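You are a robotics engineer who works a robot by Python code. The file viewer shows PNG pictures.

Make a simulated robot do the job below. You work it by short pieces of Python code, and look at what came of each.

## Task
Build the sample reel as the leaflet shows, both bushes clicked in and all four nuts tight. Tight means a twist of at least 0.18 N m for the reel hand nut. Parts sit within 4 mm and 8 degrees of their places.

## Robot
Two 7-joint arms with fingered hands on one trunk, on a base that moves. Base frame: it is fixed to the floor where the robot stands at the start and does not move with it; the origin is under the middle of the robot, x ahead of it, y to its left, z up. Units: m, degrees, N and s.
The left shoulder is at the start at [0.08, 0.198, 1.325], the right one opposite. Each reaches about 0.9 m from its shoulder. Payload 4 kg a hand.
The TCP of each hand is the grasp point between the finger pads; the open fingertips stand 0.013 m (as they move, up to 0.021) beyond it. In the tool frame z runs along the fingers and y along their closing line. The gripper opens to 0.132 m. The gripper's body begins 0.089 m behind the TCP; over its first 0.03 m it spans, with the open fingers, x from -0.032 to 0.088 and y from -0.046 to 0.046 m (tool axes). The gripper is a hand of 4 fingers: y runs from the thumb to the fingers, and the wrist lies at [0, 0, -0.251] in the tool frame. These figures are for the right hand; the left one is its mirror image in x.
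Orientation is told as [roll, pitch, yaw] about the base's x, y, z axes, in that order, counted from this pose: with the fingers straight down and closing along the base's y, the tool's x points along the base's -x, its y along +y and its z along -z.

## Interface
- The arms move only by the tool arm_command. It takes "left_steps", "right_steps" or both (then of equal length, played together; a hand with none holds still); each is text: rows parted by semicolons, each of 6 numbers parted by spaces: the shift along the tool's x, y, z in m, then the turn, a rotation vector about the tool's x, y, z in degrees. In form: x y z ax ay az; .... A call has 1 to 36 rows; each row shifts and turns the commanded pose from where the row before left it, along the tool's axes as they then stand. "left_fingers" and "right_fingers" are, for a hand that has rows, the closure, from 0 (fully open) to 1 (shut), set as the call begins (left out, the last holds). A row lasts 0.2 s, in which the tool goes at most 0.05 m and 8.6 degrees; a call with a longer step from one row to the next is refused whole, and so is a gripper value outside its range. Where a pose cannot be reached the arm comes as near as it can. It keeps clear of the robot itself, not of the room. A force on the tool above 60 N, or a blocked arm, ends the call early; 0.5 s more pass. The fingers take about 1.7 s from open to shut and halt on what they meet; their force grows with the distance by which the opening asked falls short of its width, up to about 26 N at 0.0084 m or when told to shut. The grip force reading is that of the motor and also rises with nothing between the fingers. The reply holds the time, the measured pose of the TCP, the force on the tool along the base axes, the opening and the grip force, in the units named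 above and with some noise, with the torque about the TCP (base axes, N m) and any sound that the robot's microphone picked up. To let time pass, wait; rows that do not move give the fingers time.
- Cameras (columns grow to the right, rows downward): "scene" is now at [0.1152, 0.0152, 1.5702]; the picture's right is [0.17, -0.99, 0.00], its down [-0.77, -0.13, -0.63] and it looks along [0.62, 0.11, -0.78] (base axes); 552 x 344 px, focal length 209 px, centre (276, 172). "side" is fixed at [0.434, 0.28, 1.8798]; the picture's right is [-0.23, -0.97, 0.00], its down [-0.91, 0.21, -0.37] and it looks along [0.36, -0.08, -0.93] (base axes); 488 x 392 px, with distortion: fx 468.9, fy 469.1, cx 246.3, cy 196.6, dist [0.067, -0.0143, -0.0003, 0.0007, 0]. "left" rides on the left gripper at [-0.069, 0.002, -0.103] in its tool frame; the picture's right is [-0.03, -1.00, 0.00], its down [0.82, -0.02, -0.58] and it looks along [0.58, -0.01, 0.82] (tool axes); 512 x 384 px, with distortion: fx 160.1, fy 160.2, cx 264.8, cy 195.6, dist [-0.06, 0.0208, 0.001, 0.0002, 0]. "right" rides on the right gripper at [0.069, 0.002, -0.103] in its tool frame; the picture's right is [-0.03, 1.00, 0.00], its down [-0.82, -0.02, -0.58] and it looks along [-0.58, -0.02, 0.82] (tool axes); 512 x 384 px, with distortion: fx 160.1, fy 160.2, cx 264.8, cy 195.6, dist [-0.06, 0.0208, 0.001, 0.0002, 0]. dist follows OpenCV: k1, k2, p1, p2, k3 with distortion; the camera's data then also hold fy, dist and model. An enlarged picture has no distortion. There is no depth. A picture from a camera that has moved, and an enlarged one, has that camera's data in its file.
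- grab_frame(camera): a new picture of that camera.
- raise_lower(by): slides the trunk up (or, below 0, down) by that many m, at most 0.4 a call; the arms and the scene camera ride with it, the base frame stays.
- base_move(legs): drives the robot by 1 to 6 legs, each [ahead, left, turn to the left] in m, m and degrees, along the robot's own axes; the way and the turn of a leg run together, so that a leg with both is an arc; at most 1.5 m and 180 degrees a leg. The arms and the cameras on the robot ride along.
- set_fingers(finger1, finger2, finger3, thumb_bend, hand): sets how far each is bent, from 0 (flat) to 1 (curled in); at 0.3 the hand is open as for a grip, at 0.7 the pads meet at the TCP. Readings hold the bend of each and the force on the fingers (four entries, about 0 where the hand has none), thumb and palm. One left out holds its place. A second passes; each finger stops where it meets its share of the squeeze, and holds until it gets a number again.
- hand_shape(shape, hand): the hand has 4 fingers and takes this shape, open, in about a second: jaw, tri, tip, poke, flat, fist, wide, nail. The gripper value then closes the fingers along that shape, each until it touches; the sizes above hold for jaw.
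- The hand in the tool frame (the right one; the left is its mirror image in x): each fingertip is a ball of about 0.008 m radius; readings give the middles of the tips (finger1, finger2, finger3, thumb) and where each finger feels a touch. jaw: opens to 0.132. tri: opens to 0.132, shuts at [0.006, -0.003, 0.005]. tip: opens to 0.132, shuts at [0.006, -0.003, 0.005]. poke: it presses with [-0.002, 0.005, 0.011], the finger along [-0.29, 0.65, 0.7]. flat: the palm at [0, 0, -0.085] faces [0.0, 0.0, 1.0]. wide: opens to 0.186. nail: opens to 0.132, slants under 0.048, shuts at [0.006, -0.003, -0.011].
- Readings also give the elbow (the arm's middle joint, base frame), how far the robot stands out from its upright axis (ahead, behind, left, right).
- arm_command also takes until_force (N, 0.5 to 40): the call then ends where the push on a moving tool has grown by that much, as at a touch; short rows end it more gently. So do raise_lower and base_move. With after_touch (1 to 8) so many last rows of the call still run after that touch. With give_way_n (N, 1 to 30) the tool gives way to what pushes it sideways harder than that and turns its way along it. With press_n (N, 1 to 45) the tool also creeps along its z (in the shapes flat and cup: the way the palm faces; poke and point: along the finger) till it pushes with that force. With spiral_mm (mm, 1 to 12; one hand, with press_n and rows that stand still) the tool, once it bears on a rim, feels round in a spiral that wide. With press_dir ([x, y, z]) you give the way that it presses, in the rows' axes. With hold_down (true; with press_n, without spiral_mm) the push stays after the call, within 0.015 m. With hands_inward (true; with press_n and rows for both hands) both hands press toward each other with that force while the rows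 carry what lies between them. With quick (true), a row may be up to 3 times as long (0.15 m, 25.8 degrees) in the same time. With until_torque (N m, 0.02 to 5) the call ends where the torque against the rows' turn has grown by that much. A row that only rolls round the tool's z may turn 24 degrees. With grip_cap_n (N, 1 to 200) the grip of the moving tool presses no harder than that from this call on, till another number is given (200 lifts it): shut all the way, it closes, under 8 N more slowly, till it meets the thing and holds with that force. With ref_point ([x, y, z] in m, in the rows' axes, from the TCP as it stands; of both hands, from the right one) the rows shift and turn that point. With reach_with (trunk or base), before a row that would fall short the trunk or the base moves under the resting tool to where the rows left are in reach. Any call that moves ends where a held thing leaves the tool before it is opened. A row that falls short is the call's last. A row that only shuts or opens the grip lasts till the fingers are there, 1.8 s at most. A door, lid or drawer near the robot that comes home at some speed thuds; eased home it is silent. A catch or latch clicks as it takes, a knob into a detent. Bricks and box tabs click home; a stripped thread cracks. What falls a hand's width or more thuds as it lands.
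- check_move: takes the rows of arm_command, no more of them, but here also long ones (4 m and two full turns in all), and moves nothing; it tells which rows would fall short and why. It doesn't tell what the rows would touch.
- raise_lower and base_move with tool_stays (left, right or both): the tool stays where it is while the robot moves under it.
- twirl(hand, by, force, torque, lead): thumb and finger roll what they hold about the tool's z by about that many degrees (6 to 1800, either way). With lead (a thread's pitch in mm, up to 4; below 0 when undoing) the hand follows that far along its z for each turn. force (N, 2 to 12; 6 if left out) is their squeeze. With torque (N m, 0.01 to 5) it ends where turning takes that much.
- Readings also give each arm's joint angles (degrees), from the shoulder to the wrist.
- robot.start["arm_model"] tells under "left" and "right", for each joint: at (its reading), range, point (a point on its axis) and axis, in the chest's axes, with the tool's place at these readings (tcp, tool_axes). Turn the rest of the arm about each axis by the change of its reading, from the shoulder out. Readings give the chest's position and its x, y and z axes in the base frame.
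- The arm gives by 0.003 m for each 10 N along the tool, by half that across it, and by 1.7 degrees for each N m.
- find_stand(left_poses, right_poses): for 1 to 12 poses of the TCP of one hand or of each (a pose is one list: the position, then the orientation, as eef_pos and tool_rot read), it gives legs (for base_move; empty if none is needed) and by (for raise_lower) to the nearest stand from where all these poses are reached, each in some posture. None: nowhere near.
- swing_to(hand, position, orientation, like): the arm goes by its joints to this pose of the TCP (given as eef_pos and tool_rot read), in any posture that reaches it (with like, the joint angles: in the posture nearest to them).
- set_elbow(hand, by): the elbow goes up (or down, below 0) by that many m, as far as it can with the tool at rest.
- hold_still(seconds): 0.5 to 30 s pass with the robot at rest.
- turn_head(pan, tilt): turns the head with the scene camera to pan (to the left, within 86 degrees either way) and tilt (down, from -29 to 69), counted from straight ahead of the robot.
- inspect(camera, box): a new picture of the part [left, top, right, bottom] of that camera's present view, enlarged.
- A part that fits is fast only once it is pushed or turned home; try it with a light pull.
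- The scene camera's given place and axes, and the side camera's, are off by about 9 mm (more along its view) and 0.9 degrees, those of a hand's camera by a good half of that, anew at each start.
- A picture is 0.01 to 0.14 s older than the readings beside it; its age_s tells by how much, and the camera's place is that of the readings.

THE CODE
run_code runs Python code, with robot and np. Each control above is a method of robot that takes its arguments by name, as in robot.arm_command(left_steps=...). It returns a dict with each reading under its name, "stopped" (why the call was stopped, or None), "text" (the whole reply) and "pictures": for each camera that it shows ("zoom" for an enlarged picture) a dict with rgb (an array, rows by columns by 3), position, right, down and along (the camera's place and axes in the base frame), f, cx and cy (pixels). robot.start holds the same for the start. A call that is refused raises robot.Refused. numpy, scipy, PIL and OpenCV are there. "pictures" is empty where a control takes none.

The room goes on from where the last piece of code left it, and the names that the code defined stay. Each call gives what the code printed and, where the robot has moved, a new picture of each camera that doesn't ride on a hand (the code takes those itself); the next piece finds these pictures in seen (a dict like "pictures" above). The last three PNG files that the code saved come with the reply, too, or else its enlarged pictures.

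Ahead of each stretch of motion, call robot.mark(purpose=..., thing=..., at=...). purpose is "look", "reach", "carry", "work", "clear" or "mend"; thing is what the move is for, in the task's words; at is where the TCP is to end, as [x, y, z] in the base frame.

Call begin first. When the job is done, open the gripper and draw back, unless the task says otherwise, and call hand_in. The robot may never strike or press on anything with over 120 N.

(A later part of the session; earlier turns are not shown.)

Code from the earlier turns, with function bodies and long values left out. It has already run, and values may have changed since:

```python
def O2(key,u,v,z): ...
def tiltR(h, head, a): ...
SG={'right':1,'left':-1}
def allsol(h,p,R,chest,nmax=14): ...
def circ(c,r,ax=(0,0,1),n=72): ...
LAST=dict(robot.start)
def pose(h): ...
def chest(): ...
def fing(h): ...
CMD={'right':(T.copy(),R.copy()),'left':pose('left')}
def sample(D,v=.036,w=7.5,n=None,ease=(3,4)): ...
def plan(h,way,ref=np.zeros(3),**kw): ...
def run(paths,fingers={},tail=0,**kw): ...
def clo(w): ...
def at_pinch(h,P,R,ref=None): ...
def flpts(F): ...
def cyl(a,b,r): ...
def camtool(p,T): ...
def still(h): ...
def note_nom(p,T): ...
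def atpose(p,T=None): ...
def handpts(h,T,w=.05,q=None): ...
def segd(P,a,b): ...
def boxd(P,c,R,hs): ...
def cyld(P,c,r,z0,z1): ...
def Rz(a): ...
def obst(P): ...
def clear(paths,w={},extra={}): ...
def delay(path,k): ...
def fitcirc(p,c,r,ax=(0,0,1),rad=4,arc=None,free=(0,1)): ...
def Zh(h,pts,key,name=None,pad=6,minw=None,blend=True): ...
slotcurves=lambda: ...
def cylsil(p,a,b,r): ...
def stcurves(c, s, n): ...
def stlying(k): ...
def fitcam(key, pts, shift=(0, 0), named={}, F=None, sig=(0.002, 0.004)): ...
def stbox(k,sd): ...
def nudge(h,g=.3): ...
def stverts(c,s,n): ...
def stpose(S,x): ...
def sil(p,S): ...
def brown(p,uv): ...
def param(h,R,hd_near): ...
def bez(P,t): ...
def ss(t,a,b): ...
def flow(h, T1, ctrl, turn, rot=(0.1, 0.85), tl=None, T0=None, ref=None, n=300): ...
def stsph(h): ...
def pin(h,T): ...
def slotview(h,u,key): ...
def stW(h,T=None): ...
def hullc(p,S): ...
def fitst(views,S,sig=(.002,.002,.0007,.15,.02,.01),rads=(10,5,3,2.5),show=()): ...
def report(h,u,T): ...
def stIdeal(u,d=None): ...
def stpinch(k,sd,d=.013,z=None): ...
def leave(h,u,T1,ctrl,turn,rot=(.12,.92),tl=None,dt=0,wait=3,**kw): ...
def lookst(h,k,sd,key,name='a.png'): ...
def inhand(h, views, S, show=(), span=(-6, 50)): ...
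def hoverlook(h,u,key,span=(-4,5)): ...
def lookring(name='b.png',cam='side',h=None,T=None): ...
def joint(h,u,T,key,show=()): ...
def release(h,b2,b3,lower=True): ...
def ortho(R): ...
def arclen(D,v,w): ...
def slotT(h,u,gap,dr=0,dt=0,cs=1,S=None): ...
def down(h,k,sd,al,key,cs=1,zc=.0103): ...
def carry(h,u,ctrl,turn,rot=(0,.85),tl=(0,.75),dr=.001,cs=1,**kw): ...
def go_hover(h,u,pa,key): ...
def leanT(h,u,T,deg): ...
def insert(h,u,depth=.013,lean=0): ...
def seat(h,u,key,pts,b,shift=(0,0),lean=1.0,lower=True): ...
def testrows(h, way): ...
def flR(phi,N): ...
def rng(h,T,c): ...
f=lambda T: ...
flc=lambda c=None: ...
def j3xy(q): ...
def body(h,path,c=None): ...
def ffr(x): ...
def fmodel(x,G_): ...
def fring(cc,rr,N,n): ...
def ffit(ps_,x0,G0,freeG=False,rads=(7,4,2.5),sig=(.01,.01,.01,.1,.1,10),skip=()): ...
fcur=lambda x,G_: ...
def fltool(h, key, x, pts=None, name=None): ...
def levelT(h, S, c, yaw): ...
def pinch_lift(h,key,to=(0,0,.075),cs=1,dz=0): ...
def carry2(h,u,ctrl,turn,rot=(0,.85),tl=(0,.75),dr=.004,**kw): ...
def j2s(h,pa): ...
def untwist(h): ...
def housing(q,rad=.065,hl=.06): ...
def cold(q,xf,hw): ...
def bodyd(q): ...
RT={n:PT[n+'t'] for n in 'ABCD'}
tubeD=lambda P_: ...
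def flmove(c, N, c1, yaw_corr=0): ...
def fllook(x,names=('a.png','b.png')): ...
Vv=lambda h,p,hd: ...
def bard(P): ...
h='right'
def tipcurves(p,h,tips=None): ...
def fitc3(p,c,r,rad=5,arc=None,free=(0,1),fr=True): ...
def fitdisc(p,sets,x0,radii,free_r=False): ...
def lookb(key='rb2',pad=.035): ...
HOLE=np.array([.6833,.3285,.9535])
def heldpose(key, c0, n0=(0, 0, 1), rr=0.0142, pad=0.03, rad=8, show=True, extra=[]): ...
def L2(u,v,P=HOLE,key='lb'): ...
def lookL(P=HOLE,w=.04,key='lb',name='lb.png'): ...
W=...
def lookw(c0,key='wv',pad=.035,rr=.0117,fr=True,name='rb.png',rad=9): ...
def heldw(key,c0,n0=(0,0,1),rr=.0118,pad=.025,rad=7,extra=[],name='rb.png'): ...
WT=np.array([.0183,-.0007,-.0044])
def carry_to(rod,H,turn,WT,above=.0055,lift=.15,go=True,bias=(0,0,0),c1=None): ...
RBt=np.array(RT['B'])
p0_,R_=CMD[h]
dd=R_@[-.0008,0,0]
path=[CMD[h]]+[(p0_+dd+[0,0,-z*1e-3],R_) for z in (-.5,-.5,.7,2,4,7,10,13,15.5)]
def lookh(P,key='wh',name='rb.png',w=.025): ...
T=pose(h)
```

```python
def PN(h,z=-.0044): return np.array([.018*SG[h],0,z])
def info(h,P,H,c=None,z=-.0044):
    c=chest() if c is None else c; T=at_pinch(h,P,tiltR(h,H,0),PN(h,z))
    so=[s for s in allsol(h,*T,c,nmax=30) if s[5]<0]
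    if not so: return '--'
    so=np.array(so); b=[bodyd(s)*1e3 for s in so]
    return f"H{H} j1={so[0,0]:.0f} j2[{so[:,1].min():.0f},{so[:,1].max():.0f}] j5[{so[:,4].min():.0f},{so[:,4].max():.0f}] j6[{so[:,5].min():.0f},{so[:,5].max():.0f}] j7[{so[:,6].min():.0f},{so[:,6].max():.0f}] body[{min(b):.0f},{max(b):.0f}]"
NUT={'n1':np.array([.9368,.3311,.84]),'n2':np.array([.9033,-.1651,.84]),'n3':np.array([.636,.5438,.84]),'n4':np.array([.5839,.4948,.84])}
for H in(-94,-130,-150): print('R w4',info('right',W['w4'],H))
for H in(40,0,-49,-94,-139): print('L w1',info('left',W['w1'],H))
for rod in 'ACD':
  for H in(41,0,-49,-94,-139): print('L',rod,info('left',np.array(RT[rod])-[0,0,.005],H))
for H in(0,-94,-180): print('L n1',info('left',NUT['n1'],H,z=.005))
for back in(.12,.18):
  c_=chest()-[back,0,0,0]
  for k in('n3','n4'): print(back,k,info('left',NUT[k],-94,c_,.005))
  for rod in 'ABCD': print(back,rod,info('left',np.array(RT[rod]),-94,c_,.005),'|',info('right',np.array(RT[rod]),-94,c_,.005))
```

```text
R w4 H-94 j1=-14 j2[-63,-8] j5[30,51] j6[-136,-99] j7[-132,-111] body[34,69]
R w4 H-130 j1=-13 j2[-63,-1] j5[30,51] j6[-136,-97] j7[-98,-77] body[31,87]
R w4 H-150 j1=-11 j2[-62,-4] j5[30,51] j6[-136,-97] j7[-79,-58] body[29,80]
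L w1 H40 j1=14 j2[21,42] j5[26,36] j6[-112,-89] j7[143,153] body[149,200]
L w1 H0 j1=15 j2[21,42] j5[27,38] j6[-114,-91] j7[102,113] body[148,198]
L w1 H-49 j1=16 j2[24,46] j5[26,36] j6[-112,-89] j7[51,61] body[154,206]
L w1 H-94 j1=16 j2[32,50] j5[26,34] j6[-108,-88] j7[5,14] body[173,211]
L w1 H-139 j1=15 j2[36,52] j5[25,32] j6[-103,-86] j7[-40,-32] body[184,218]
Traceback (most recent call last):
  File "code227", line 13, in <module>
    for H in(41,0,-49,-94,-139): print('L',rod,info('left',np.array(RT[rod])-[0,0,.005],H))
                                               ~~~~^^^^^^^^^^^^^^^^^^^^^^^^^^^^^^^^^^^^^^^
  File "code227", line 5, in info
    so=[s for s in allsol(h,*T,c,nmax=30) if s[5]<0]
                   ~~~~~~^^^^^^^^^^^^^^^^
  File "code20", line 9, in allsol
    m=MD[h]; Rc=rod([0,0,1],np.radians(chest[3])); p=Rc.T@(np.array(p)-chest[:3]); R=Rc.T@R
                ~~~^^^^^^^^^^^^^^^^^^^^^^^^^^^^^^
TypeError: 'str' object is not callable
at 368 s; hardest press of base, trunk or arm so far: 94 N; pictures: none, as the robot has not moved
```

```python
def rod(a,t):
    a=np.asarray(a,float); a=a/np.linalg.norm(a); K=np.array([[0,-a[2],a[1]],[a[2],0,-a[0]],[-a[1],a[0],0]])
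    return np.eye(3)+np.sin(t)*K+(1-np.cos(t))*K@K
print(np.round(allsol('right',*pose('right'),chest())[3]),LAST['right_joint angles'])
for k_ in 'ACD':
  for H_ in(41,0,-49,-94,-139): print('L',k_,info('left',np.array(RT[k_])-[0,0,.005],H_))
for H_ in(0,-94,-180): print('L n1',info('left',NUT['n1'],H_,z=.005))
for back in(.12,.18):
  c_=chest()-[back,0,0,0]
  for k_ in('n3','n4'): print(back,k_,info('left',NUT[k_],-94,c_,.005))
  for k_ in 'ABCD': print(back,k_,info('left',np.array(RT[k_]),-94,c_,.005),'|',info('right',np.array(RT[k_]),-94,c_,.005))
```

```text
[-40.  -3.  88.  10. 141. 116. 111.] [-40.1, -3.0, 80.3, 21.3, 41.9, -121.8, 11.8]
L A H41 j1=-7 j2[-45,-27] j5[51,77] j6[-166,-136] j7[-171,-145] body[20,22]
L A H0 j1=-5 j2[-46,-28] j5[51,77] j6[-166,-136] j7[146,172] body[16,18]
L A H-49 j1=-3 j2[-45,-26] j5[51,77] j6[-166,-136] j7[95,120] body[10,28]
L A H-94 j1=-2 j2[-40,-24] j5[51,77] j6[-166,-136] j7[49,75] body[8,33]
L A H-139 j1=-3 j2[-38,-20] j5[49,77] j6[-166,-133] j7[3,31] body[10,44]
L C H41 j1=-19 j2[-57,-38] j5[51,77] j6[-166,-136] j7[-159,-133] body[43,46]
L C H0 j1=-17 j2[-58,-39] j5[51,77] j6[-166,-136] j7[-176,178] body[40,43]
L C H-49 j1=-14 j2[-58,-39] j5[51,77] j6[-166,-136] j7[106,132] body[35,37]
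L C H-94 j1=-13 j2[-56,-38] j5[51,77] j6[-166,-136] j7[60,86] body[32,35]
L C H-139 j1=-14 j2[-52,-34] j5[51,77] j6[-166,-136] j7[15,41] body[33,35]
L D H41 j1=-8 j2[-60,-40] j5[51,77] j6[-166,-136] j7[-170,-145] body[22,23]
L D H0 j1=-6 j2[-62,-40] j5[51,77] j6[-166,-136] j7[146,172] body[16,18]
L D H-49 j1=-3 j2[-60,-39] j5[51,77] j6[-166,-136] j7[94,120] body[9,10]
L D H-94 j1=-2 j2[-57,-38] j5[51,77] j6[-166,-136] j7[48,74] body[7,7]
L D H-139 j1=-3 j2[-54,-34] j5[51,77] j6[-166,-136] j7[5,30] body[9,10]
L n1 H0 j1=-6 j2[33,50] j5[26,35] j6[-110,-89] j7[122,131] body[189,225]
L n1 H-94 j1=-4 j2[44,58] j5[25,31] j6[-101,-86] j7[24,31] body[215,242]
L n1 H-180 j1=-5 j2[60,70] j5[23,26] j6[-89,-82] j7[-61,-58] body[243,256]
0.12 n3 H-94 j1=24 j2[-14,14] j5[29,49] j6[-133,-95] j7[0,21] body[60,120]
0.12 n4 H-94 j1=21 j2[-36,14] j5[30,53] j6[-138,-99] j7[6,28] body[15,123]
0.12 A H-94 j1=-1 j2[-4,12] j5[40,77] j6[-166,-118] j7[38,74] body[88,136] | H-94 j1=-39 j2[48,64] j5[33,46] j6[-128,-105] j7[-104,-91] body[176,197]
0.12 B H-94 j1=-9 j2[-3,15] j5[40,77] j6[-166,-118] j7[45,81] body[86,138] | H-94 j1=-35 j2[32,57] j5[36,55] j6[-141,-112] j7[-105,-86] body[152,196]
0.12 C H-94 j1=-9 j2[-22,-8] j5[47,77] j6[-166,-130] j7[52,82] body[31,73] | H-94 j1=-39 j2[15,50] j5[39,71] j6[-160,-116] j7[-98,-66] body[114,179]
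0.12 D H-94 j1=-1 j2[-22,-8] j5[47,77] j6[-166,-130] j7[44,74] body[38,80] | H-94 j1=-43 j2[30,56] j5[38,57] j6[-144,-114] j7[-95,-75] body[141,180]
0.18 n3 H-94 j1=21 j2[4,33] j5[29,44] j6[-125,-95] j7[3,19] body[99,171]
0.18 n4 H-94 j1=18 j2[-18,8] j5[28,49] j6[-133,-93] j7[6,27] body[52,109]
0.18 A H-94 j1=-1 j2[16,36] j5[39,67] j6[-155,-116] j7[36,64] body[149,200] | --
0.18 B H-94 j1=-8 j2[18,44] j5[39,67] j6[-155,-116] j7[42,70] body[147,210] | H-94 j1=-32 j2[56,70] j5[32,41] j6[-121,-103] j7[-112,-103] body[199,216]
0.18 C H-94 j1=-8 j2[-3,15] j5[40,77] j6[-166,-118] j7[44,81] body[87,138] | H-94 j1=-35 j2[33,57] j5[36,55] j6[-141,-112] j7[-104,-86] body[155,195]
0.18 D H-94 j1=-1 j2[-3,12] j5[40,77] j6[-166,-118] j7[37,74] body[93,137] | H-94 j1=-39 j2[51,68] j5[33,44] j6[-125,-105] j7[-103,-93] body[180,200]
at 368 s; hardest press of base, trunk or arm so far: 94 N; pictures: none, as the robot has not moved
```

```python
def goto_pick(P,H,turn,hz=.016,z=-.011,up=.10,w=.034,tilt=0,c2=None):
    ref=np.array([.018*SG[h],0,z]); Pw=np.array(P)+[0,0,hz]; T1=at_pinch(h,Pw,tiltR(h,H,tilt),ref); cur=CMD[h][0]+CMD[h][1]@ref
    u=Pw-cur; u[2]=0
    D=flow(h,T1,[cur+[0,0,up],cur+u*.45+[0,0,.07],Pw+[0,0,.15] if c2 is None else c2],turn,rot=(.14,.85),ref=ref)
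    path=sample(D,v=.04,w=8,ease=(3,5))
    print(len(path),testrows(h,path)); body(h,path[::2]); clear({h:[(T_[0]+T_[1]@[0,0,z-.005],T_[1]) for T_ in path]},{h:w})
    print(np.round([T_[0]+T_[1]@ref for T_ in path[:6]+path[-5:]],3))
    return path
path=goto_pick(W['w3'],-94.3,106,hz=.022)
T1=at_pinch(h,np.array(RT['A']),tiltR(h,-184,0),WT); clear({h:[T1]},{h:.02})
T1=at_pinch(h,np.array(RT['A']),tiltR(h,-160,0),WT); clear({h:[T1]},{h:.02})
```

```text
22 every row is in reach
right upper arm margin mm: likely [ 73.  73.  70.  63.  60.  57.  63.  70.  78.  95. 100.] worst [73. 73. 66. 63. 56. 53. 50. 49. 53. 64. 73.]
right wrist range [  33. -148. -139.] [  60. -105.   18.] end [  -3.   -9.   73.   23.   33. -105. -139.]
clear mm {('r', 'board'): (15, 21, 0), ('r', 'rods'): (12, 0, 7), ('r', 'top'): (3, 0, 7), ('r', 'staves'): (7, 0, 14)} rows 21
[[ 0.712  0.298  0.966]
 [ 0.712  0.298  0.973]
 [ 0.713  0.294  0.992]
 [ 0.719  0.276  1.015]
 [ 0.725  0.256  1.024]
 [ 0.731  0.237  1.028]
 [ 0.803  0.01   0.917]
 [ 0.806  0.002  0.891]
 [ 0.807 -0.001  0.872]
 [ 0.807 -0.002  0.86 ]
 [ 0.807 -0.002  0.856]]
right wrist range [  43. -123.    1.] [  43. -123.    1.] end [ -45.   14.   66.   20.   43. -123.    1.]
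clear mm {('r', 'rods'): (5, 0, 7), ('r', 'top'): (0, 0, 0), ('r', 'staves'): (3, 0, 21), 'hands': (25, 0, 0)} rows 0
right wrist range [  40. -118.  -25.] [  40. -118.  -25.] end [ -46.   14.   70.   12.   40. -118.  -25.]
clear mm {('r', 'rods'): (5, 0, 7), ('r', 'top'): (0, 0, 0), ('r', 'staves'): (6, 0, 21), 'hands': (18, 0, 0)} rows 0
at 368 s; hardest press of base, trunk or arm so far: 94 N; pictures: scene, side
```

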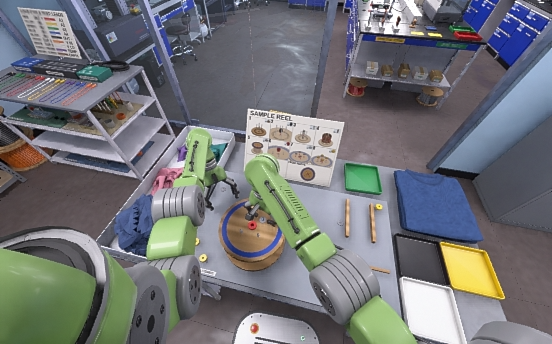

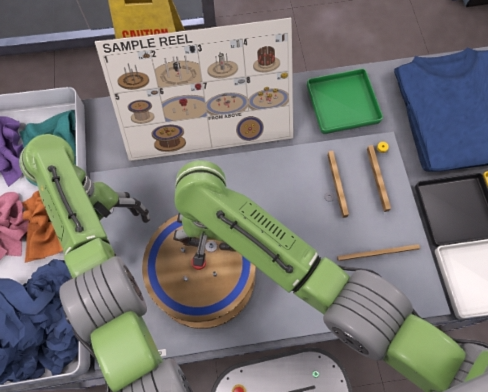

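```python
robot.mark(purpose='reach',thing='washer',at=list(path[-1][0]-[0,0,.016]))
r=run({h:path}); fing(h)
p,c,d=lookw(W['w3'])
```

```text
right t 372.5 pos [0.8078, 0.0141, 0.8458] rot [0.1, 0.0, 85.5] F [0.2, -0.5, 0.0] M [-0.02, 0.01, 0.0] w 0.0337 gf 0.0 q [-3.5, -1.2, 42.0, 57.1, 41.5, -121.1, -130.7] stopped: None
   err mm [-0.7496 -2.1493  0.3   ] deg [ 0.0077  0.0997 -0.2   ] rows 21
TEXT: ["right joints allow a turn about the tool's z of: [310.0, -40.0]", 'hardest press of base, trunk or arm so far: 94 N', 'stops so far: 3']
right tips [[0.0173, 0.0254, -0.0109], [-0.0175, 0.0262, -0.011], [-0.0186, -0.0259, -0.0113], [0.0181, -0.0253, -0.0102]] ff [0.0, 0.0, 0.0, 0.1, 0.0, 0.0] bend [0.64, 0.64, 0.64, 0.49] [('right_touch', [[0.0171, 0.0099, -0.0037], None, None, [0.0177, -0.0129, -0.0034]])]
c [ 0.8078 -0.001   0.8345] r 0.01166 67 mid [ 0.0177  0.     -0.0106] world offset [ 0.0008  0.0013 -0.0221] tool [-0.0013 -0.0007  0.0221]
at 373 s; hardest press of base, trunk or arm so far: 94 N; pictures: scene, side, rb.png
```

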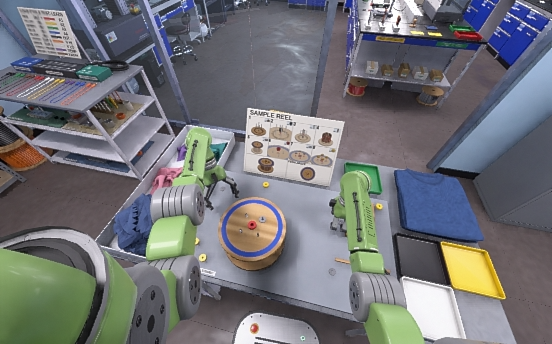

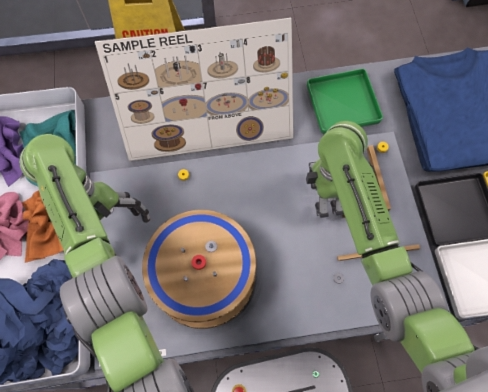

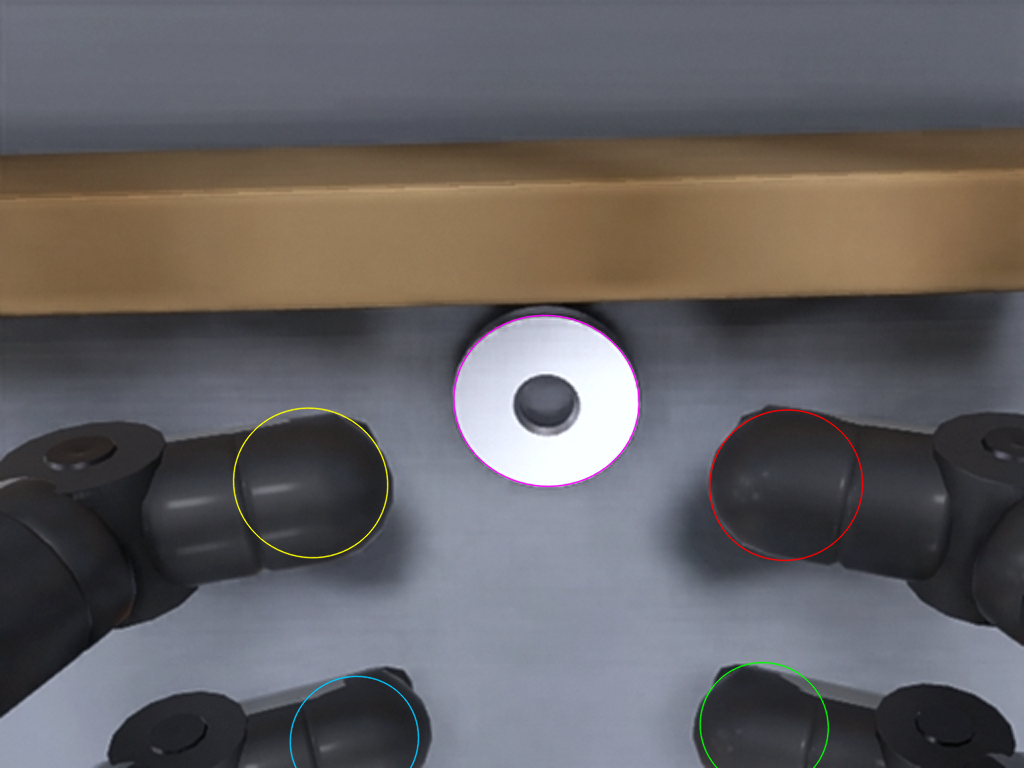

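```python
def relw(p,c0,rr=.0118):
    c,r_,k=fitc3(p,c0,rr,rad=5,free=(0,1,2),fr=False); tp=np.array(LAST[h+'_fingertips']); T=p['T']
    pin_=np.array([.018*SG[h],0,-.0108]); d=c-(T[0]+T[1]@pin_); print('size-based offset',d,k); return d
d2=relw(p,c); dm=(d+d2)/2
r=run({h:plan(h,[(CMD[h][0]+[dm[0],dm[1],dm[2]+.0085],CMD[h][1])],v=.008,ease=(1,2))})
p,c,d=lookw(c); d2=relw(p,c)
```

```text
size-based offset [ 0.0009  0.0019 -0.0237] 67
right t 373.6 pos [0.8077, 0.0177, 0.831] rot [0.1, 0.0, 85.5] F [0.0, -0.1, -0.9] M [-0.02, 0.0, -0.02] w 0.0337 gf 0.1 q [-3.7, 0.0, 39.5, 56.2, 39.6, -117.7, -132.4] stopped: None
   err mm [-1.688  -0.1408 -0.1305] deg [ 0.0077  0.0997 -0.2   ] rows 4
TEXT: ["right joints allow a turn about the tool's z of: [310.0, -40.0]", 'hardest press of base, trunk or arm so far: 94 N', 'stops so far: 3']
c [0.807  0.0002 0.8345] r 0.01169 64 mid [ 0.0177  0.     -0.0106] world offset [-0.      0.     -0.0079] tool [-0.      0.      0.0079]
size-based offset [ 0.      0.0005 -0.0092] 64
at 374 s; hardest press of base, trunk or arm so far: 94 N; pictures: scene, side, rb.png
```

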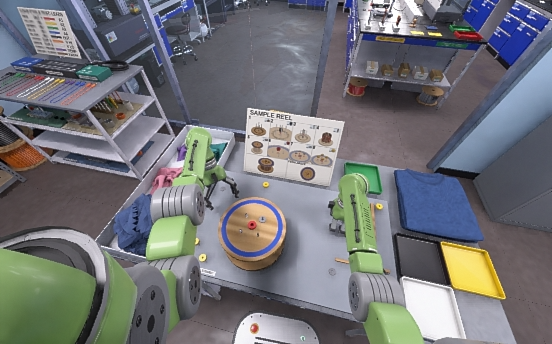

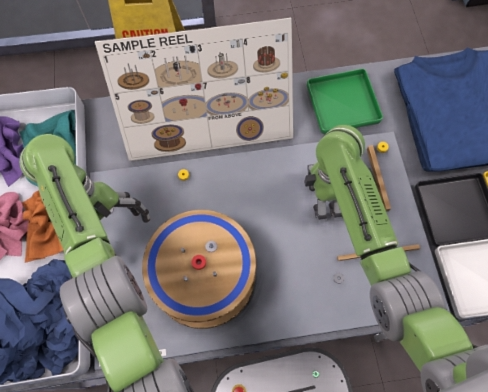

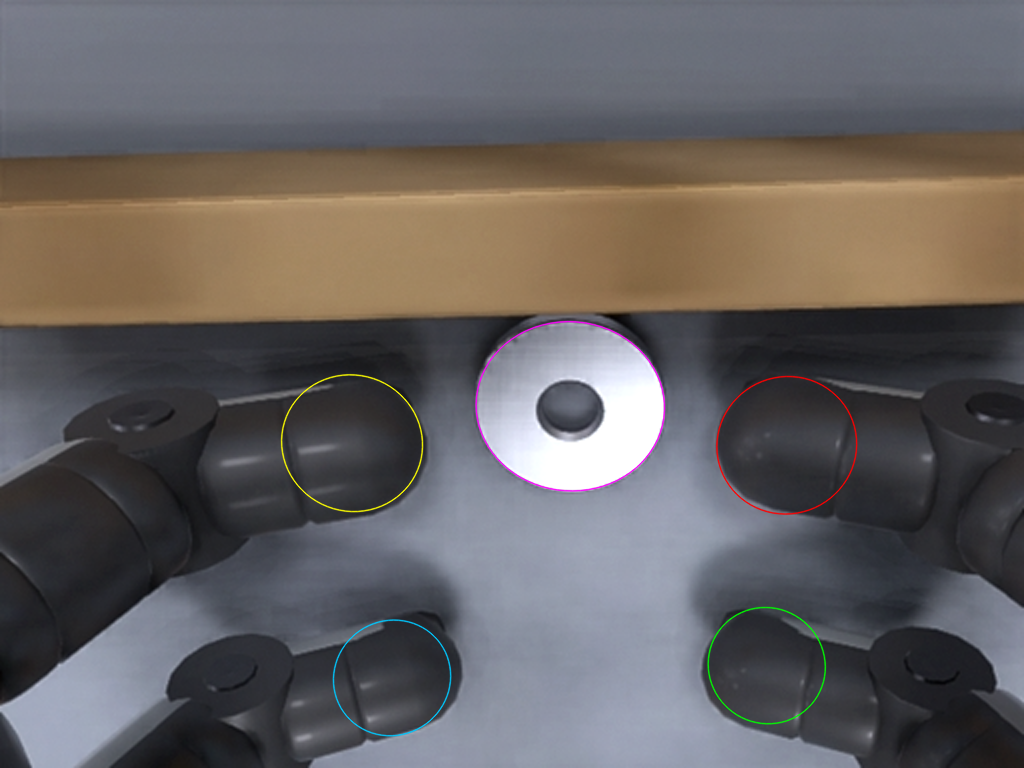

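```python
def nailpick(c,dxy=(0,0)):
    global r
    p0_,R_=CMD[h]
    r=run({h:[CMD[h],(p0_+[dxy[0],dxy[1],-.001],R_)]},tail=3,press_n=3); fing(h)
    assert max(LAST[h+'_finger forces'])>.4
    r=run({h:[CMD[h]]*2},{h:1.0},tail=9,press_n=3,grip_cap_n=5); fing(h)
    p,c,d=lookw(c,name='rb0.png'); T=p['T']; WT=T[1].T@(c-T[0]); print('WT',WT)
    ff=LAST[h+'_finger forces']
    if min(ff[0],ff[4])>3:
        robot.mark(purpose='carry',thing='washer',at=list(CMD[h][0]+[0,0,.028]))
        p0_,R_=CMD[h]
        r=run({h:[CMD[h]]+[(p0_+[0,0,z],R_) for z in (.004,.012,.020,.028)]}); fing(h)
        T=pose(h); p,c,n=heldw('wh',T[0]+T[1]@[WT[0],WT[1],-.0044]); WT=p['T'][1].T@(c-p['T'][0])
    return WT
WT=nailpick(c,(0,.0003))
```

```text
right t 374.8 pos [0.8095, 0.0169, 0.8296] rot [-0.2, 0.1, 85.5] F [-1.9, 0.0, 3.1] M [-0.06, -0.02, 0.01] w 0.0342 gf 0.1 q [-3.8, 0.2, 39.1, 56.1, 39.2, -117.0, -132.6] stopped: None
   err mm [ 0.112  -1.2408 -0.5305] deg [-0.115  -0.1917 -0.1998] rows 4
TEXT: ["right joints allow a turn about the tool's z of: [310.0, -40.0]", 'hardest press of base, trunk or arm so far: 94 N', 'stops so far: 3']
right tips [[0.0173, 0.0254, -0.0109], [-0.0175, 0.0262, -0.011], [-0.0186, -0.0259, -0.0113], [0.0183, -0.0255, -0.0111]] ff [1.5, 0.2, 0.6, 0.0, 0.9, 0.0] bend [0.64, 0.64, 0.65, 0.49] [('right_touch', [[0.0178, 0.0206, -0.003], None, [-0.0194, -0.0198, -0.004], [0.0191, -0.0246, -0.0033]])]
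right t 377.1 pos [0.8099, 0.0171, 0.8295] rot [-0.2, 0.1, 85.5] F [0.4, 0.9, 4.2] M [-0.07, -0.02, 0.01] w 0.0094 gf 4.7 q [-3.8, 0.2, 39.1, 56.1, 39.2, -117.0, -132.7] stopped: None
   err mm [ 0.4  0.2 -0.1] deg [0. 0. 0.] rows 10
TEXT: ["right joints allow a turn about the tool's z of: [310.0, -40.0]", 'hardest press of base, trunk or arm so far: 94 N', 'stops so far: 3']
right tips [[0.0179, 0.0168, -0.0105], [-0.0178, 0.0056, -0.0124], [-0.0179, -0.0056, -0.012], [0.0178, -0.0158, -0.0109]] ff [5.0, 0.0, 0.1, 0.0, 6.7, 0.1] bend [0.7, 0.75, 0.76, 0.54] [('right_touch', [[0.0214, 0.0126, -0.0053], None, None, [0.0208, -0.0117, -0.0052]])]
c [ 0.8068 -0.0021  0.8345] r 0.0113 27 mid [ 0.0178  0.0005 -0.0107] world offset [-0.0018 -0.0015 -0.0058] tool [0.0016 0.0017 0.0058]
WT [ 0.0196  0.0017 -0.0049]
right t 378.4 pos [0.808, 0.0185, 0.8557] rot [-0.1, 0.0, 85.5] F [-0.1, 0.0, 0.0] M [-0.03, 0.02, 0.01] w 0.0085 gf 4.9 q [-3.9, -1.6, 43.6, 57.1, 42.5, -122.8, -129.3] stopped: None
   err mm [-1.9  1.4 -1.8] deg [ 0.1075  0.0918 -0.0001] rows 4
TEXT: ["right joints allow a turn about the tool's z of: [310.0, -40.0]", 'hardest press of base, trunk or arm so far: 94 N', 'stops so far: 3']
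right tips [[0.0179, 0.0168, -0.0105], [-0.0178, 0.0056, -0.0124], [-0.0179, -0.0056, -0.012], [0.0176, -0.0168, -0.0102]] ff [4.5, 0.0, 0.0, 0.0, 4.5, 0.0] bend [0.7, 0.75, 0.76, 0.55] [('right_touch', [[0.0211, 0.0121, -0.0035], None, None, [0.0206, -0.0124, -0.0042]])]
top [ 0.8068 -0.0014  0.8603] tilt deg [ 1.5625 -0.7096] inl 70 / 80 tool [ 0.0197  0.0006 -0.0038] [ 0.0106 -0.0301 -0.9995]
at 378 s; hardest press of base, trunk or arm so far: 94 N; pictures: scene, side, rb0.png, rb.png
```

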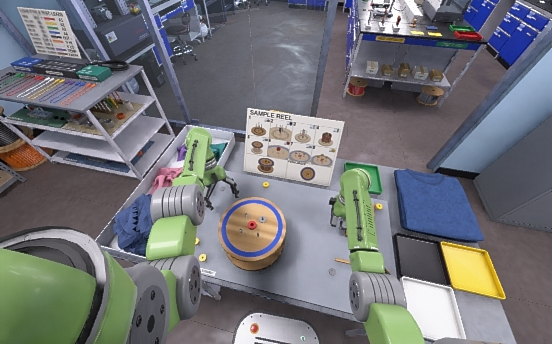

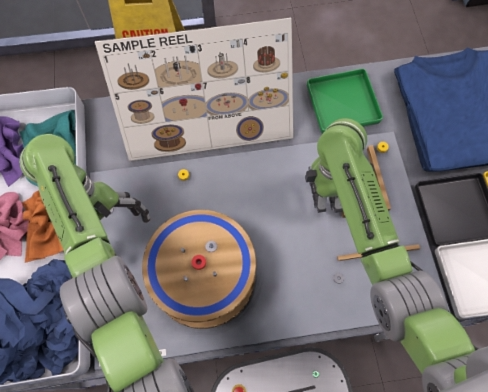

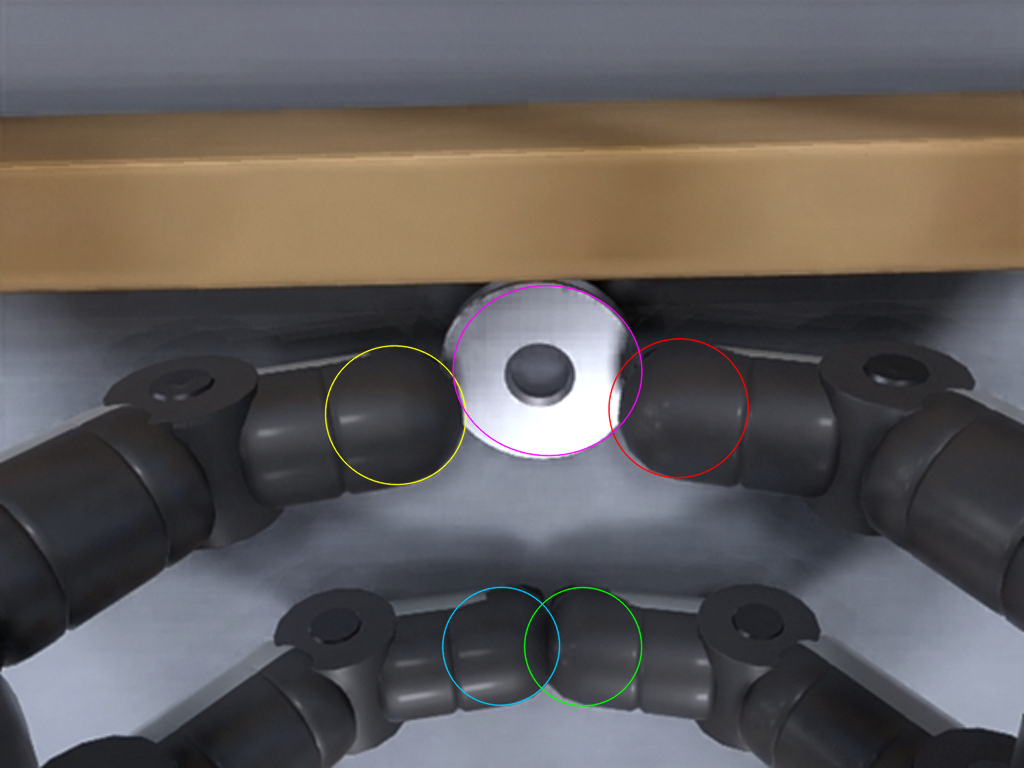

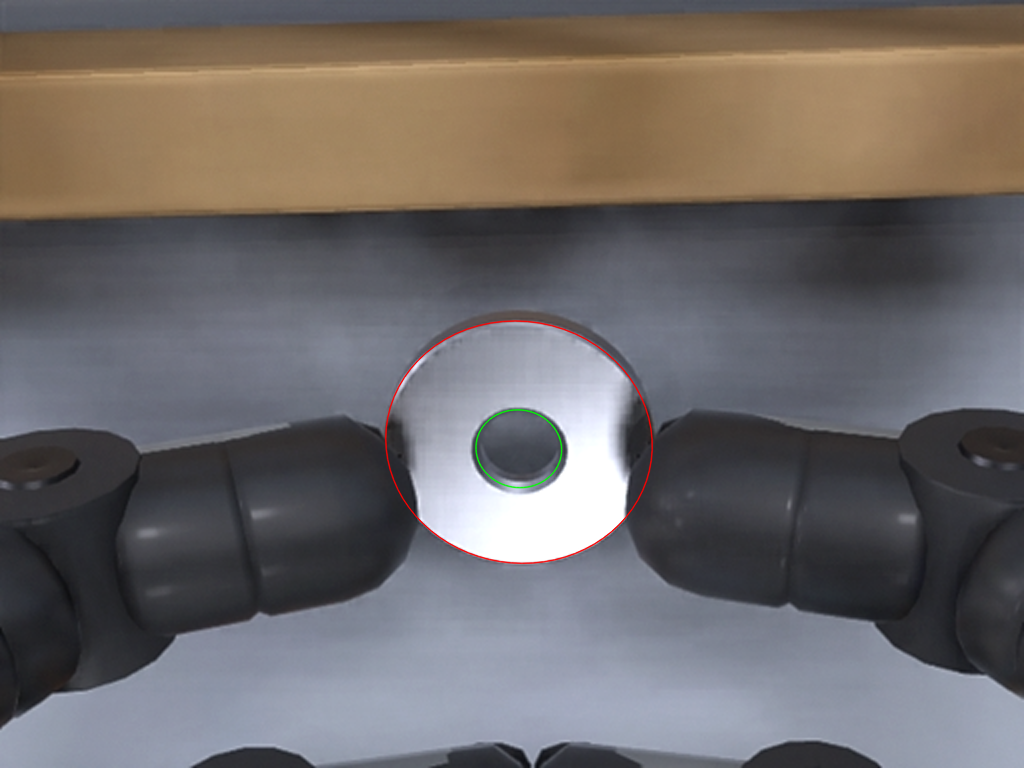

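```python
nudge(h,.8); WT=np.array([.0195,.0006,-.0042])
path=carry_to('A',-168,-74,WT,above=.0055,bias=(0,0,0))
```

```text
17 every row is in reach
right upper arm margin mm: likely [ 95.  85.  66.  61.  70.  87. 102. 107. 110.] worst [ 68.  59.  50.  53.  67.  87. 102. 107. 107.]
right wrist range [  42. -148. -129.] [  60. -123.  -10.] end [ -45.   15.   66.   18.   43. -123.  -14.]
clear mm {('r', 'board'): (10, 0, 14), ('r', 'rods'): (5, 15, 0), ('r', 'top'): (5, 16, 0), ('r', 'staves'): (9, 16, 21), 'hands': (24, 16, 0)} rows 16
at 378 s; hardest press of base, trunk or arm so far: 94 N; pictures: scene, side
```

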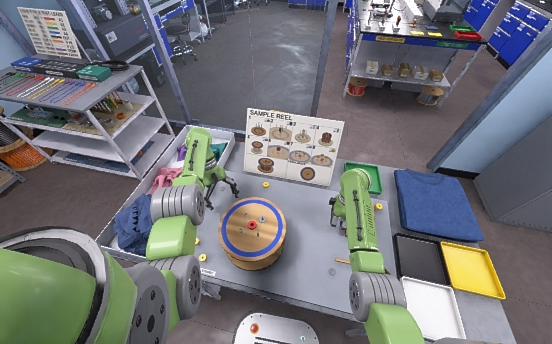

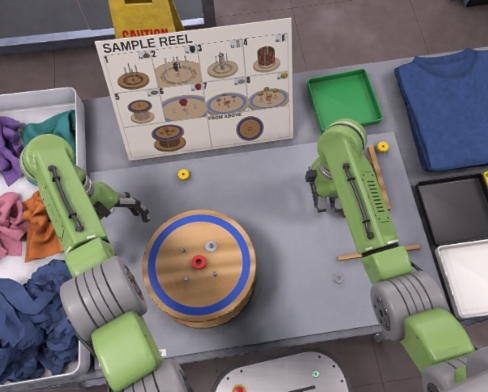

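```python
robot.mark(purpose='carry',thing='washer',at=list(path[-1][0]-[0,0,.02]))
r=run({h:path}); fing(h)
T=pose(h); Rt=np.array(RT['A'])
p,c,n=heldw('wh',T[0]+T[1]@WT,extra=[circ(Rt,.003),circ(HOLE+[0,0,.010],.0142)])
pl=lookL(Rt-[0,0,.0185],w=.03)
```

```text
right t 381.9 pos [0.7343, 0.3583, 0.9726] rot [0.0, 0.1, 12.2] F [-0.5, 0.9, -0.3] M [0.01, 0.0, 0.01] w 0.0085 gf 5.7 q [-45.3, 14.2, 66.6, 19.4, 43.8, -124.8, -13.3] stopped: None
   err mm [ 0.657  -0.2014 -0.691 ] deg [-0.021   0.0978  0.2   ] rows 16
TEXT: ["right joints allow a turn about the tool's z of: [190.0, -180.0]", 'hardest press of base, trunk or arm so far: 94 N', 'stops so far: 3']
right tips [[0.0179, 0.0168, -0.0105], [-0.0178, 0.0056, -0.0124], [-0.0179, -0.0056, -0.012], [0.0176, -0.0168, -0.0102]] ff [4.2, 0.1, 0.0, 0.0, 4.4, 0.0] bend [0.7, 0.75, 0.76, 0.55] [('right_touch', [[0.0216, 0.0122, -0.0039], None, None, [0.0207, -0.0117, -0.003]])]
top [0.7147 0.3547 0.9776] tilt deg [ 2.9454 -0.3289] inl 72 / 78 tool [ 0.0202  0.0005 -0.0046] [-0.0473 -0.0166 -0.9987]
at 382 s; hardest press of base, trunk or arm so far: 94 N; pictures: scene, side, rb.png, lb.png
```

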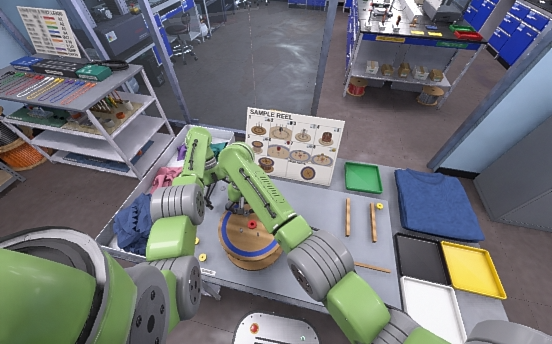

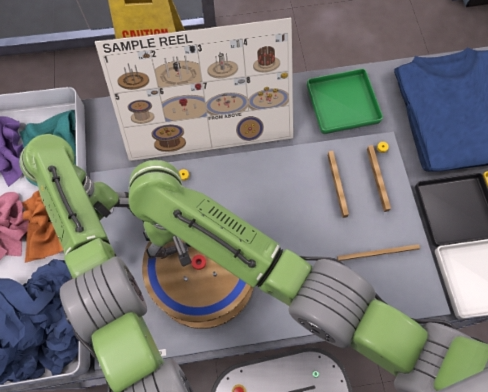

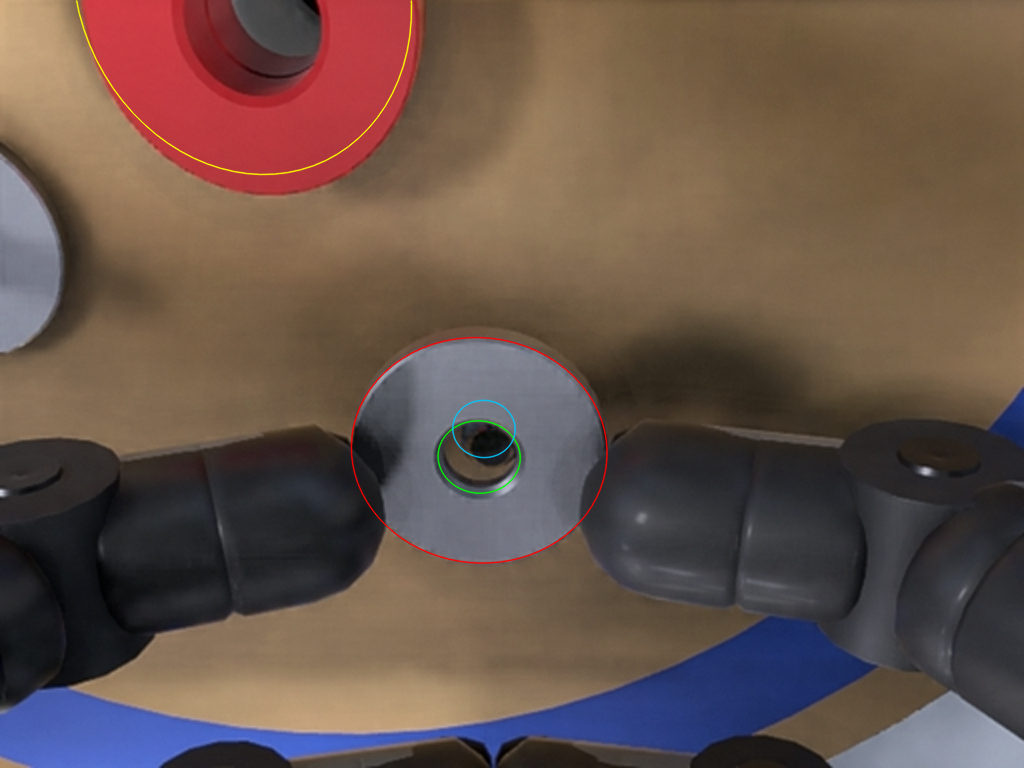

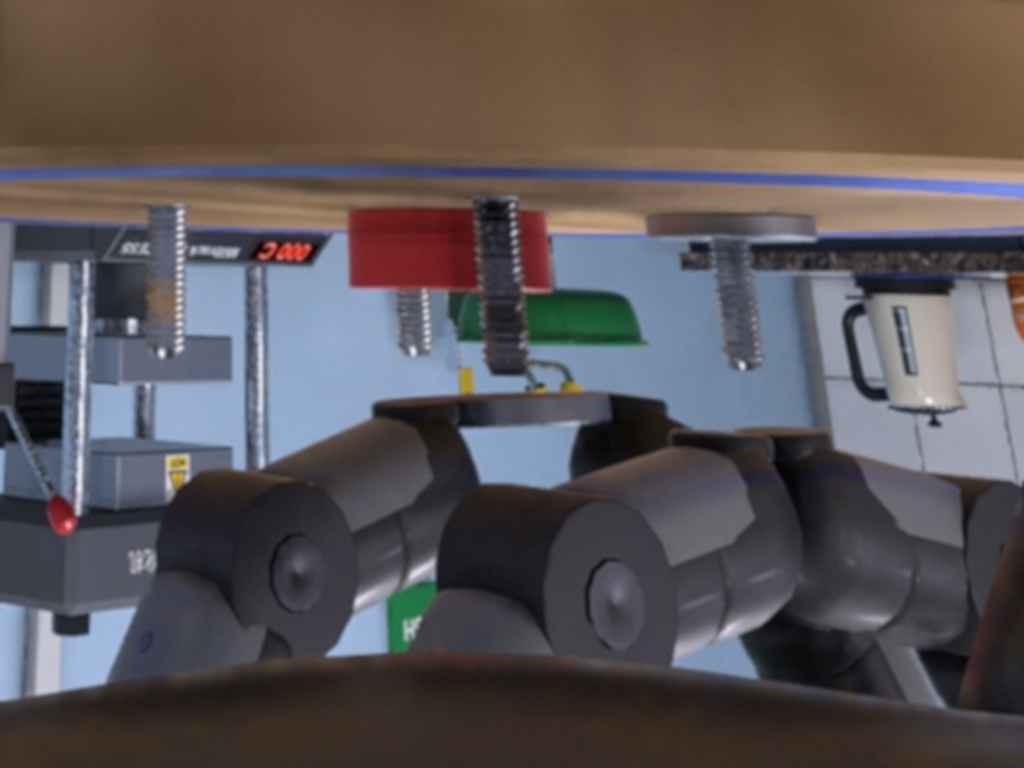

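```python
zc=.9772; cw=O2('wh',479,457,zc); cr=O2('wh',489,441,zc-.0050); dd=cr-cw; print(cw,cr,dd,p['T'][1].T@dd); dd[2]=0
def slide(dd,gap,total):
    p0_,R_=CMD[h]; zs=[gap*.3,gap*.7,gap+.7,gap+2.5]; zs+=list(np.linspace(zs[-1],total,5)[1:])
    return run({h:[CMD[h]]+[(p0_+dd+[0,0,-z*1e-3],R_) for z in zs]},until_force=2.5)
r=slide(dd,2.5,18.5); fing(h)
T=pose(h); p=lookh(T[0]+T[1]@WT)
pl=lookL(Rt-[0,0,.0185],w=.03)
```

```text
[0.7149 0.3548 0.9772] [0.7155 0.3558 0.9722] [ 0.0006  0.001  -0.005 ] [-0.0008  0.0008  0.005 ]
right t 383.6 pos [0.7325, 0.3589, 0.9677] rot [0.0, 0.0, 12.2] F [-0.2, -0.6, -0.6] M [0.01, 0.01, -0.01] w 0.0086 gf 5.2 q [-45.3, 14.1, 65.9, 19.7, 43.2, -123.9, -13.9] stopped: stopped in row 6 (right hand): the force on the tool changed by as much as was asked; the commanded pose now lies on the row's line, as far along as the tool got
   err mm [-1.7637 -0.5853 12.909 ] deg [-0.  -0.   0.2] rows 8
TEXT: ["right joints allow a turn about the tool's z of: [190.0, -170.0]", 'hardest press of base, trunk or arm so far: 94 N', 'stops so far: 3', "stopped in row 6 (right hand): the force on the tool changed by as much as was asked; the commanded pose now lies on the row's line, as far along as the tool got"]
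right tips [[0.0181, 0.0164, -0.0097], [-0.0178, 0.0056, -0.0124], [-0.0179, -0.0056, -0.012], [0.0184, -0.0159, -0.0115]] ff [4.5, 0.0, 0.0, 0.1, 4.5, 0.1] bend [0.7, 0.75, 0.76, 0.55] [('right_touch', [[0.0202, 0.0125, -0.003], None, None, [0.02, -0.0112, -0.0044]])]
at 384 s; hardest press of base, trunk or arm so far: 94 N; pictures: scene, side, rb.png, lb.png
```

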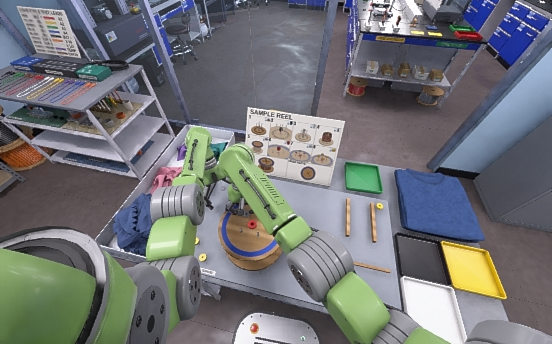

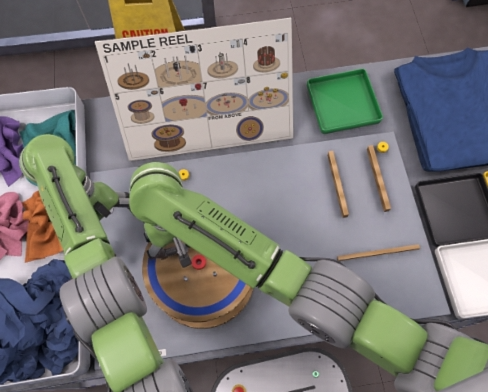

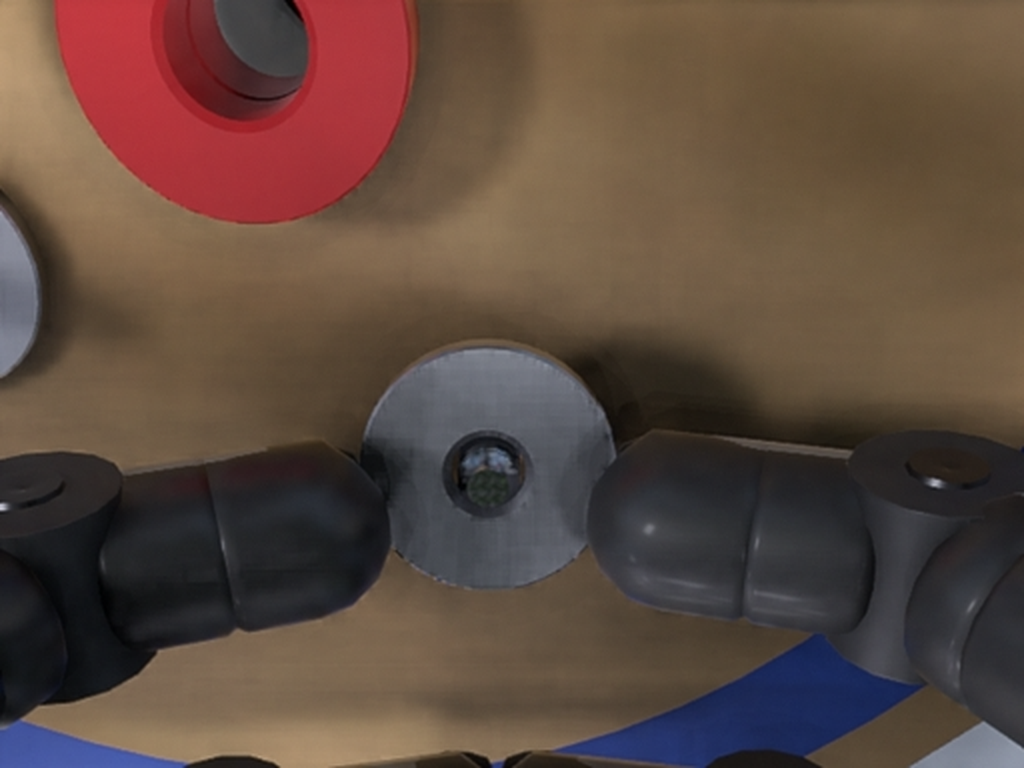

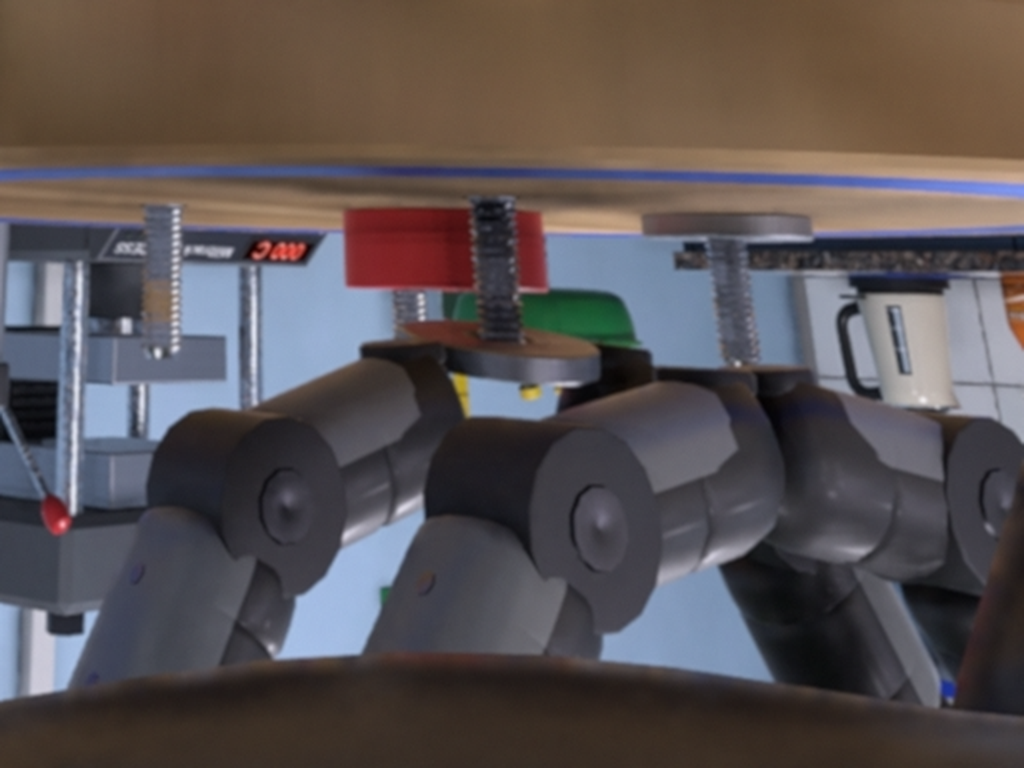

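```python
p0_,R_=CMD[h]; dd=R_@[-.0009,0,0]
path=[CMD[h]]+[(p0_+dd+[0,0,-z*1e-3],R_) for z in (0,0,1,2.5,5,8,10.5,12.5)]
r=run({h:path},until_force=2.5); fing(h)
T=pose(h); p=lookh(T[0]+T[1]@WT)
pl=lookL(Rt-[0,0,.0185],w=.03)
```

```text
right t 385.5 pos [0.7345, 0.3583, 0.9553] rot [0.0, 0.1, 12.2] F [1.3, 0.1, -0.3] M [-0.05, -0.02, -0.02] w 0.0086 gf 5.2 q [-45.2, 14.3, 63.9, 20.2, 42.0, -121.9, -15.2] stopped: None
   err mm [ 1.1203 -0.7902  0.1   ] deg [-0.0211  0.0977 -0.    ] rows 8
TEXT: ["right joints allow a turn about the tool's z of: [190.0, -170.0]", 'hardest press of base, trunk or arm so far: 94 N', 'stops so far: 3']
right tips [[0.0181, 0.0164, -0.0097], [-0.0178, 0.0056, -0.0124], [-0.0179, -0.0056, -0.012], [0.0184, -0.0159, -0.0115]] ff [4.6, 0.1, 0.0, 0.0, 4.5, 0.0] bend [0.7, 0.75, 0.76, 0.55] [('right_touch', [[0.0205, 0.0136, -0.0025], None, None, [0.0199, -0.0116, -0.0037]])]
at 386 s; hardest press of base, trunk or arm so far: 94 N; pictures: scene, side, rb.png, lb.png
```

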